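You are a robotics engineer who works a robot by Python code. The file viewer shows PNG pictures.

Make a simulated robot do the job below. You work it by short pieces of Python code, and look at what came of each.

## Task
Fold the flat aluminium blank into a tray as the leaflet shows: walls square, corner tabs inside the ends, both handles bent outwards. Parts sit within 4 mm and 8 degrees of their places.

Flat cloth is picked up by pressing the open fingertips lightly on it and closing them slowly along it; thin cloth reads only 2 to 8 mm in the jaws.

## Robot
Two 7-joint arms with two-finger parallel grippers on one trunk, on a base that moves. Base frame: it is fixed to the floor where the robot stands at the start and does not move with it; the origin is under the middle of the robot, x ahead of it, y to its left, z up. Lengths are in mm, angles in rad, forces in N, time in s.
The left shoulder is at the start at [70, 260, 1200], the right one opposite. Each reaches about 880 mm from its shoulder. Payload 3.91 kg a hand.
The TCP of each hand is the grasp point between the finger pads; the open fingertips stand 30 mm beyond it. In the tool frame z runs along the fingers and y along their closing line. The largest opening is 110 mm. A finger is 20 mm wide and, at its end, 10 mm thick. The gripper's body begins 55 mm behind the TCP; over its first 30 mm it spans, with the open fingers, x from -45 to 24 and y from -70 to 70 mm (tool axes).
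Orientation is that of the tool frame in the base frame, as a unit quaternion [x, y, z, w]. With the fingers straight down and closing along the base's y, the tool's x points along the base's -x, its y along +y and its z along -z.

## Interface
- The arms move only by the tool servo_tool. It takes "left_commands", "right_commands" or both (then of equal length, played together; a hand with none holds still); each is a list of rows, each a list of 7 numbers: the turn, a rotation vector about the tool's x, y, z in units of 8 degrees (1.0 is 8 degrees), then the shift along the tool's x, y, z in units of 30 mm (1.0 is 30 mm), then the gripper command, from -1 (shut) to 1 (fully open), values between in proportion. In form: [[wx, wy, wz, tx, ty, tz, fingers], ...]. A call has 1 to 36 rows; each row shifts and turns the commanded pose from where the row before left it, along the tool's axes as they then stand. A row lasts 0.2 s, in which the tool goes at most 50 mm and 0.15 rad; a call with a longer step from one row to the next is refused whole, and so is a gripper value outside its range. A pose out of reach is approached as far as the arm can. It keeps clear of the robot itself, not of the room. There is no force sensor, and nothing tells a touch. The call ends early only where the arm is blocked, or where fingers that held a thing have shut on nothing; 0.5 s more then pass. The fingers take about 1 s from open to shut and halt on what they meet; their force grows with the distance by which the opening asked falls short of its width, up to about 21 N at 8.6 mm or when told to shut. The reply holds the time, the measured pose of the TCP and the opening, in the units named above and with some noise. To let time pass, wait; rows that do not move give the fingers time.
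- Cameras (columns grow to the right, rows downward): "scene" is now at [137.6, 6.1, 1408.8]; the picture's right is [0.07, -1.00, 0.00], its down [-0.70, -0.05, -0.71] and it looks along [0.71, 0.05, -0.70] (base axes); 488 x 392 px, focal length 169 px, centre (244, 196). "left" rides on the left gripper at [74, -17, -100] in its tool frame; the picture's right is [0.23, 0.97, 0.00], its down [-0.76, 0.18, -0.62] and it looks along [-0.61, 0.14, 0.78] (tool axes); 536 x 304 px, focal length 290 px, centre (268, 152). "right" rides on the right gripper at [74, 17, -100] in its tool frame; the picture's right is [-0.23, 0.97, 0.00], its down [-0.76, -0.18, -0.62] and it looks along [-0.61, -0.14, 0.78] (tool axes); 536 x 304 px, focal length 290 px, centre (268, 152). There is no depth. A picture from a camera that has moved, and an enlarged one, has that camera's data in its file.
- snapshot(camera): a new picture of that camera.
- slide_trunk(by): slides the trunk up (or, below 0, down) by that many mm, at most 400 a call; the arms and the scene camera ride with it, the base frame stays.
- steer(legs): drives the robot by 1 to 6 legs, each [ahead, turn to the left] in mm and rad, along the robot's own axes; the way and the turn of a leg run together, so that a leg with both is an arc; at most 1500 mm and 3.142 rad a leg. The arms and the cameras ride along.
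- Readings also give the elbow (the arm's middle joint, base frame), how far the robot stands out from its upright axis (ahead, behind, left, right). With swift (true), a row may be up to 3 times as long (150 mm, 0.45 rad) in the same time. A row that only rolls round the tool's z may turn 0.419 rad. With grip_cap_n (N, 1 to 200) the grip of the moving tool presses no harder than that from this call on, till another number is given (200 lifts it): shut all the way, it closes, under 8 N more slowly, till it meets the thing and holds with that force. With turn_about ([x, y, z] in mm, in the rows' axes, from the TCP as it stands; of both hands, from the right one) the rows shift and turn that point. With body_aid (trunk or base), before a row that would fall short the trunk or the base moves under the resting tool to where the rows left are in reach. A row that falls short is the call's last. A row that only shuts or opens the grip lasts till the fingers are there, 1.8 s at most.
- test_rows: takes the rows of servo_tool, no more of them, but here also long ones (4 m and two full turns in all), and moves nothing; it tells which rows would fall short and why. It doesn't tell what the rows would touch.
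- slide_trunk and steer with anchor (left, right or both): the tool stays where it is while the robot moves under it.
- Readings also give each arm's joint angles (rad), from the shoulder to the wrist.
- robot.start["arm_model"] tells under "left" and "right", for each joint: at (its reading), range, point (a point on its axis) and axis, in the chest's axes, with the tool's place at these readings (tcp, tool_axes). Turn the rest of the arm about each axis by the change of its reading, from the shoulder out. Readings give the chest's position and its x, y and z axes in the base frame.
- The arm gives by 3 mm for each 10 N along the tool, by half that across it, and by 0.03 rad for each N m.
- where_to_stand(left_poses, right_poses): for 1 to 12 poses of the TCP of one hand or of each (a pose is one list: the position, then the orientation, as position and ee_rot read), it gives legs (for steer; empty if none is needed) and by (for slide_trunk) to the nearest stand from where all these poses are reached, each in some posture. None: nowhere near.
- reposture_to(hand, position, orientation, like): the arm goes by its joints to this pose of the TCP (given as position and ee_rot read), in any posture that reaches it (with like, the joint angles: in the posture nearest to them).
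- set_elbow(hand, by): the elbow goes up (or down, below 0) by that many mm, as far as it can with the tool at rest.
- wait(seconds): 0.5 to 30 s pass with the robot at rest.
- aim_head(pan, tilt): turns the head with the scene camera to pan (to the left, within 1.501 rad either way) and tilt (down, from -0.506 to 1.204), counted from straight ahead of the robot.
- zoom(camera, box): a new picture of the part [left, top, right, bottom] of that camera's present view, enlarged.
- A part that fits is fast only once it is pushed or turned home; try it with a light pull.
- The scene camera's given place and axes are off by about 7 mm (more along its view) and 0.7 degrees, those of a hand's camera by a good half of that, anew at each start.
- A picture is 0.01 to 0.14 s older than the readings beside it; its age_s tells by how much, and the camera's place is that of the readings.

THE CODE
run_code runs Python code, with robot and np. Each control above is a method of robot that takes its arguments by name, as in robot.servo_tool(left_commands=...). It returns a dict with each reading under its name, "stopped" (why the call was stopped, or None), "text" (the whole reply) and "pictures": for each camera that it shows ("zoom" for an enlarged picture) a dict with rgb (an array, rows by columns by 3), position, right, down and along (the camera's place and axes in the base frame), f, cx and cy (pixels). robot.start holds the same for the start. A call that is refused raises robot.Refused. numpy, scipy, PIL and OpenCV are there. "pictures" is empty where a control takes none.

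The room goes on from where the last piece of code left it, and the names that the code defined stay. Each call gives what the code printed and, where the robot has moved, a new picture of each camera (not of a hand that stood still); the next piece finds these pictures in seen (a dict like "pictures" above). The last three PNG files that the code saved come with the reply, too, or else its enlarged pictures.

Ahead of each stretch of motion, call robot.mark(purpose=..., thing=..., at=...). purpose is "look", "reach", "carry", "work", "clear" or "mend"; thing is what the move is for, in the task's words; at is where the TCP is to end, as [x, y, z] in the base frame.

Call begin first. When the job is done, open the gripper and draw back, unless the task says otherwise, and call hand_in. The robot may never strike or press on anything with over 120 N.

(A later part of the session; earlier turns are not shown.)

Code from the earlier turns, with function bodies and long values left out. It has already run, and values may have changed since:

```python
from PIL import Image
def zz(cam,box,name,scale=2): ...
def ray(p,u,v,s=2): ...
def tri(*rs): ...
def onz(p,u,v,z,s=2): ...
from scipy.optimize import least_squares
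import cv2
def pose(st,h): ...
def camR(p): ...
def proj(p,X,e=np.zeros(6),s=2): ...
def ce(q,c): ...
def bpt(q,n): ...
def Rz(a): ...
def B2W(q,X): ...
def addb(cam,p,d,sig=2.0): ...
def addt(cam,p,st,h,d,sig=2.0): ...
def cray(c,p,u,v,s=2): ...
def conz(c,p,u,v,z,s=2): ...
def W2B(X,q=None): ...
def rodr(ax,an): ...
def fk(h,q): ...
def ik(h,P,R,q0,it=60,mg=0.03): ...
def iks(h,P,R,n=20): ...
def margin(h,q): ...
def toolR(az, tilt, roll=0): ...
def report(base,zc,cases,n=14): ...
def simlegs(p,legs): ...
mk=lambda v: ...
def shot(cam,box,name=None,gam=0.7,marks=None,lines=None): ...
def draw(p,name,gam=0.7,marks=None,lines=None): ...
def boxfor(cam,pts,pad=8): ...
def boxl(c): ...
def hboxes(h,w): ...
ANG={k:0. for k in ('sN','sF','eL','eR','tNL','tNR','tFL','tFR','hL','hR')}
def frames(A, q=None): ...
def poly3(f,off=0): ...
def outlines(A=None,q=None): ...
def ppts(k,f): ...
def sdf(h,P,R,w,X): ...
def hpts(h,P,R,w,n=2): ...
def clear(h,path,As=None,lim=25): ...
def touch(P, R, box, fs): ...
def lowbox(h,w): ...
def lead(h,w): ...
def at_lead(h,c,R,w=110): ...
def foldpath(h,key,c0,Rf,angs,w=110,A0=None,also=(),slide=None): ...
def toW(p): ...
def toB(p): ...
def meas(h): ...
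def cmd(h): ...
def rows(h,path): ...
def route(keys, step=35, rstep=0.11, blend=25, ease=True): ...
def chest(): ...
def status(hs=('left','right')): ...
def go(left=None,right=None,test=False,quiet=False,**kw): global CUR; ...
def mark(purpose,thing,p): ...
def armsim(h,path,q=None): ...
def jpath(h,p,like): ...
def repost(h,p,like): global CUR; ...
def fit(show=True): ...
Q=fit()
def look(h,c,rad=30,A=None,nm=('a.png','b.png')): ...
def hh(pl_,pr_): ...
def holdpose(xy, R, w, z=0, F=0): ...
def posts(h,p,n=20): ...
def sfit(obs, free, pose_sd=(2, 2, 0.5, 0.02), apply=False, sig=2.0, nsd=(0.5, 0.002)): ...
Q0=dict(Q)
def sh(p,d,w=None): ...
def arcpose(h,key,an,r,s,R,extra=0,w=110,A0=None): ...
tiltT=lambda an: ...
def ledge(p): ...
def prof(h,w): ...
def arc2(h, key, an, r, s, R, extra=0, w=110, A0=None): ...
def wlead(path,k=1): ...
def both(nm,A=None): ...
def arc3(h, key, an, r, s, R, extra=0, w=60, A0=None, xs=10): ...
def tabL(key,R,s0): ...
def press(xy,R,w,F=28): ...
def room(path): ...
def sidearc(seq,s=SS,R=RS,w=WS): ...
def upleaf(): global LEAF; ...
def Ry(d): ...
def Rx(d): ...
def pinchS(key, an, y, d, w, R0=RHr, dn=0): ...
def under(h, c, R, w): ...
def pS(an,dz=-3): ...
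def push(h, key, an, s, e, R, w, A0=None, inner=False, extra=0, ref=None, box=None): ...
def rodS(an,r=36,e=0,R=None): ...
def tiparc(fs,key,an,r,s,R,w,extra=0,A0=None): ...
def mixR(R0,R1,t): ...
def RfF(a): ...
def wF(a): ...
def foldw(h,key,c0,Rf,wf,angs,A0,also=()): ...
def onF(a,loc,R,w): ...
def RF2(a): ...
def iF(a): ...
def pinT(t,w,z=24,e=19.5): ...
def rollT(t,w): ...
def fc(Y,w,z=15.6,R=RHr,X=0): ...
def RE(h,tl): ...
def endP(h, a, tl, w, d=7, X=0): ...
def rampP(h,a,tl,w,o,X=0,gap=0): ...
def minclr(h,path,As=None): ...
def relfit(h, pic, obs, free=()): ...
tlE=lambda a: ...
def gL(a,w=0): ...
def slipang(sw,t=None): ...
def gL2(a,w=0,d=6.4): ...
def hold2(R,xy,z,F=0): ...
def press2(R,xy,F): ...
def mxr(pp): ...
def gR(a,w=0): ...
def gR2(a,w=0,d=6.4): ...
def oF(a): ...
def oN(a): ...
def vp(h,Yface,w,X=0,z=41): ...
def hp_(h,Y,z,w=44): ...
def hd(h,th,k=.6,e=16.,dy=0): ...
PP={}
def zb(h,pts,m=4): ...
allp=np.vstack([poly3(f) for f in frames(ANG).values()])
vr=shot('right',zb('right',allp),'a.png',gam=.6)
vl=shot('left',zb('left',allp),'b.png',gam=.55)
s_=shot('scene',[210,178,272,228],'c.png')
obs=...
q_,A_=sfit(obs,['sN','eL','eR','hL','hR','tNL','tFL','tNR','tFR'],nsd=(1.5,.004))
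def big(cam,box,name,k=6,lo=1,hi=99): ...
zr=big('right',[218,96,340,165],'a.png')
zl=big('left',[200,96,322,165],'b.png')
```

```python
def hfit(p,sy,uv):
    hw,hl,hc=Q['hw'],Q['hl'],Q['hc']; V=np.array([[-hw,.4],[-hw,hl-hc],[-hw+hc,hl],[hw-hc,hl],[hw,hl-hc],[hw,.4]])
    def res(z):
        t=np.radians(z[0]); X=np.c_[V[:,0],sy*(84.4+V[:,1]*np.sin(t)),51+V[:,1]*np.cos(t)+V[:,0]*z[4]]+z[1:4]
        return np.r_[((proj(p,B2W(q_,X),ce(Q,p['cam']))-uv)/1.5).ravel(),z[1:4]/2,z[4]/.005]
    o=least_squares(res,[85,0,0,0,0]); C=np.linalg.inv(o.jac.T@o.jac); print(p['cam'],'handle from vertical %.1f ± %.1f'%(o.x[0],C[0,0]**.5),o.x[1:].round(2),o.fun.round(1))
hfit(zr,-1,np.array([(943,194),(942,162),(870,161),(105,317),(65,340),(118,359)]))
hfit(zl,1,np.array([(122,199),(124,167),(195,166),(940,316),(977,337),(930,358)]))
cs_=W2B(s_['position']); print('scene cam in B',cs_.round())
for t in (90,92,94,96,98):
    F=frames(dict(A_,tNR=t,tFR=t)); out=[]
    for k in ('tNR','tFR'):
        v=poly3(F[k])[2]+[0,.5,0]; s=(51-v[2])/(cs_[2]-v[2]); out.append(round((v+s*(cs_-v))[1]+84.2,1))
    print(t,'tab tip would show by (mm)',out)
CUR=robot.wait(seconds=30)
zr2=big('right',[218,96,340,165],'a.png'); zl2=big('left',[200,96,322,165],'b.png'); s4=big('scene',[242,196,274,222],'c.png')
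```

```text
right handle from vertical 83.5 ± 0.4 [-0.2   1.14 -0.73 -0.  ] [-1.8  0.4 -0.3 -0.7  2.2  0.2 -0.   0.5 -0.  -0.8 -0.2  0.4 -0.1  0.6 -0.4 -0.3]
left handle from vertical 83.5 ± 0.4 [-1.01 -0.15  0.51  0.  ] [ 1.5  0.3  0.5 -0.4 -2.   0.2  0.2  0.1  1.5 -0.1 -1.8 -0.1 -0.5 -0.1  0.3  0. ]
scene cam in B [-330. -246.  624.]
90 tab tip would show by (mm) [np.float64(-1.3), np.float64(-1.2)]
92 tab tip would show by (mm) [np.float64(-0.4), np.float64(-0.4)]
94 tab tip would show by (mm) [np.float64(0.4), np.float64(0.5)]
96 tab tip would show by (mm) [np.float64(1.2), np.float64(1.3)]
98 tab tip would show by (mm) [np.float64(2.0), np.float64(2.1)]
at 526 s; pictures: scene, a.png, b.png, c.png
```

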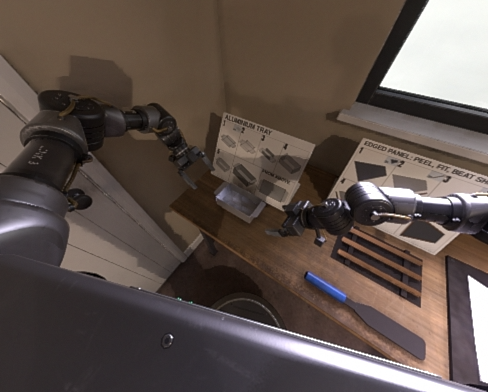

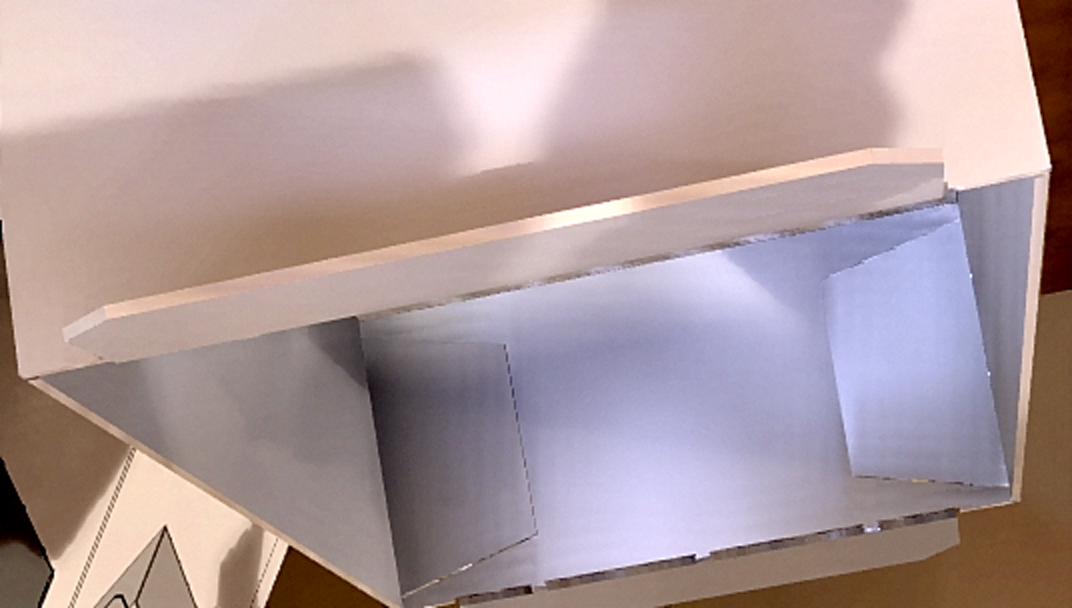

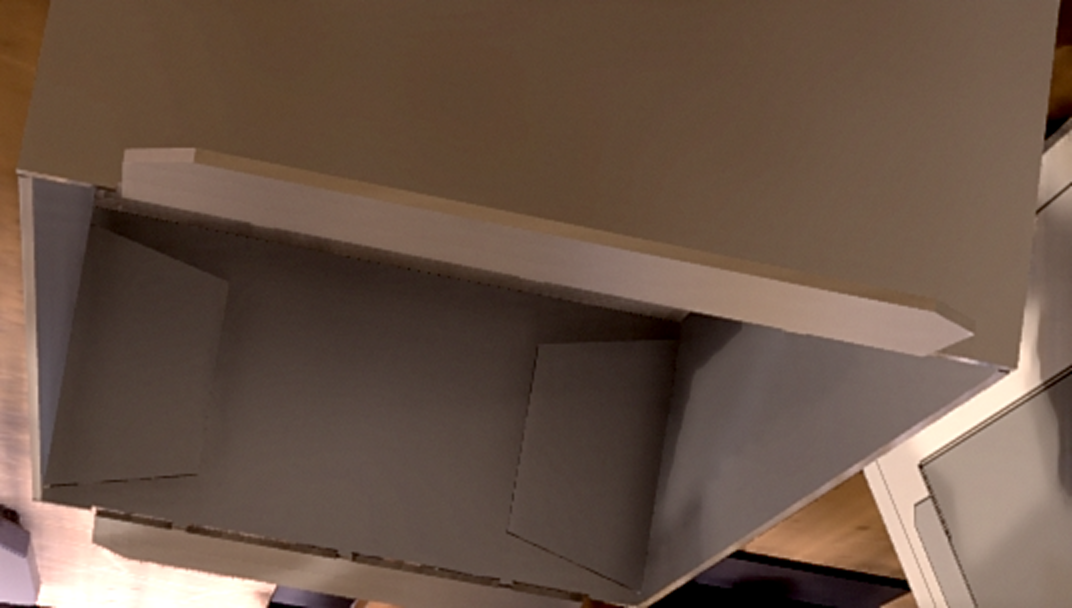

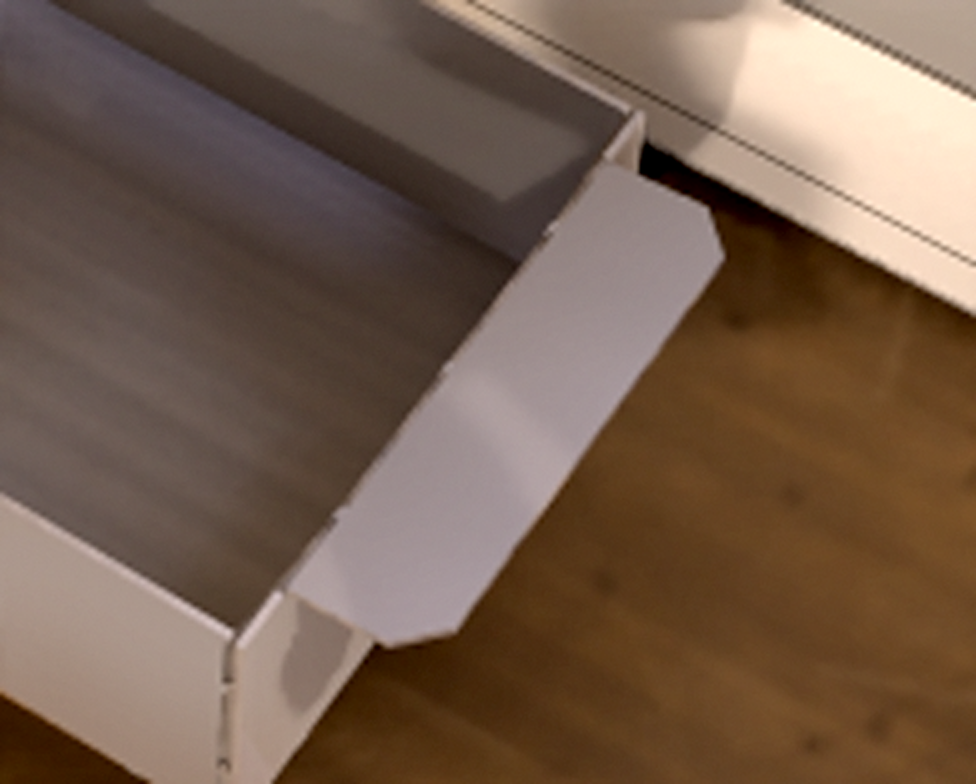

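```python
hfit(s4,-1,np.array([(290,588),(388,641),(458,628),(725,258),(709,207),(606,164)]))
hfit(zr2,-1,np.array([(944,196),(943,164),(871,163),(105,320),(65,343),(119,362)]))
hfit(zl2,1,np.array([(121,196),(123,164),(195,163),(937,313),(974,334),(927,355)]))
lf=big('scene',[226,156,268,192],'a.png'); ov=shot('scene',[150,90,488,361],'b.png')
```

```text
scene handle from vertical 83.2 ± 0.9 [ 1.28  0.67 -3.02 -0.01] [-1.5  0.2  2.1  0.4 -2.5  0.3  0.2 -1.4  0.1  1.2  1.7 -0.8  0.6  0.3 -1.5 -1.1]
right handle from vertical 83.6 ± 0.4 [-0.17  1.24 -0.71 -0.  ] [-1.8  0.5 -0.2 -0.7  2.1  0.2  0.1  0.5  0.1 -0.8 -0.6  0.5 -0.1  0.6 -0.4 -0.3]
left handle from vertical 83.5 ± 0.4 [ 0.26  0.28  0.26 -0.  ] [ 1.8  0.4  0.8 -0.5 -2.6  0.1  0.2  0.1  1.4 -0.1 -1.6  0.   0.1  0.1  0.1 -0.1]
at 526 s; pictures: a.png, b.png
```

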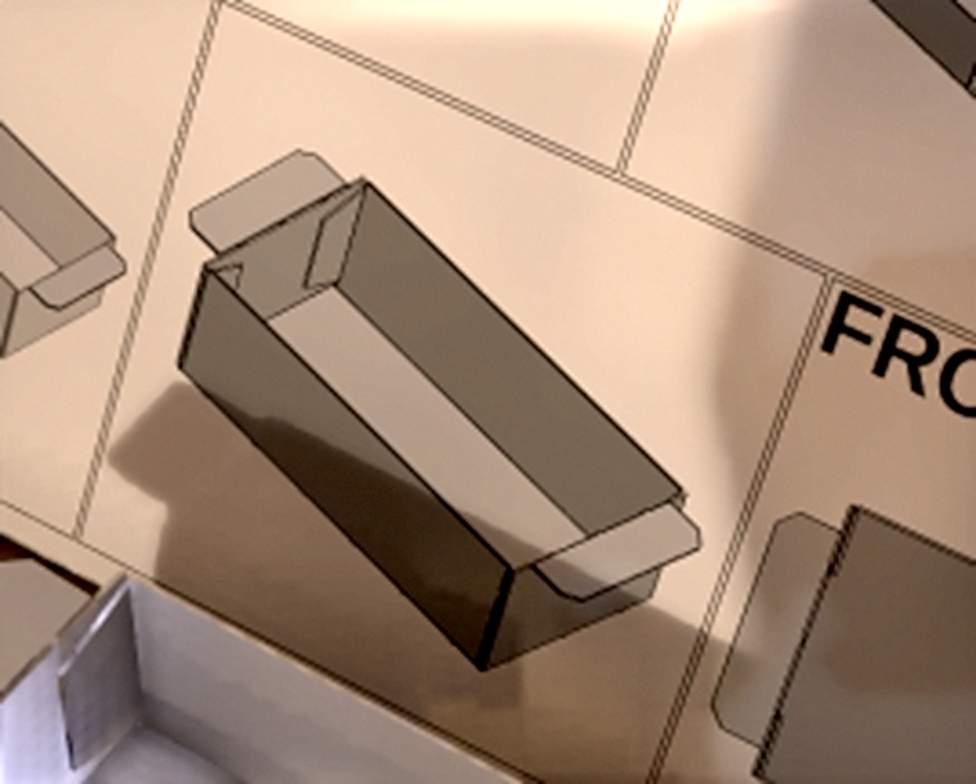

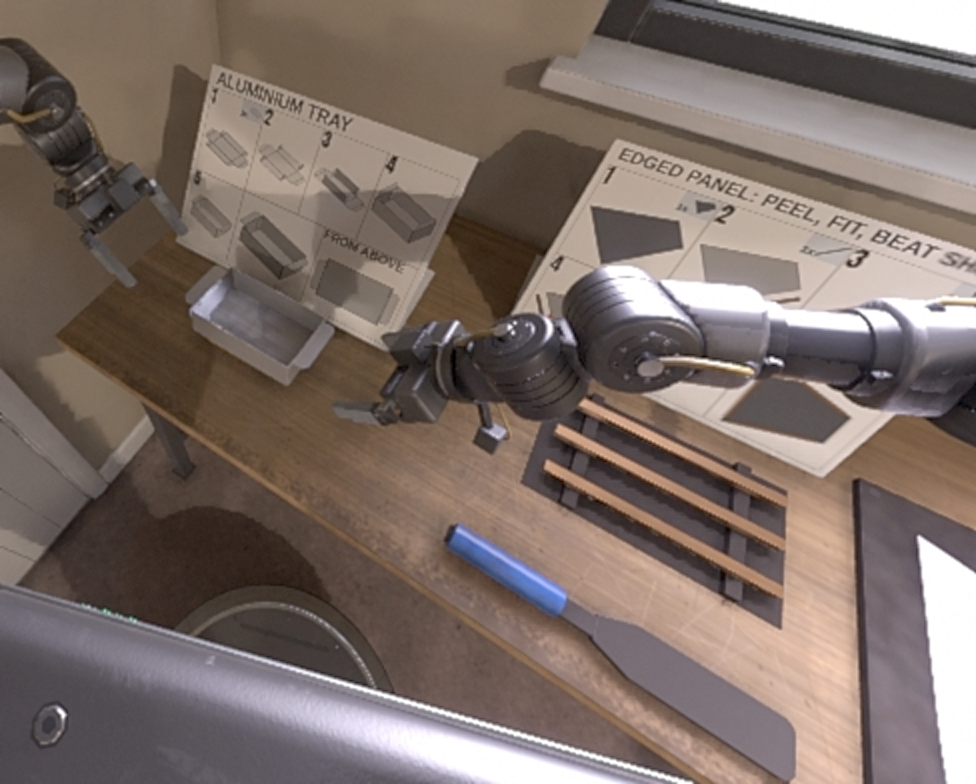

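Request:
hand_in()

```text
Handed in.
```

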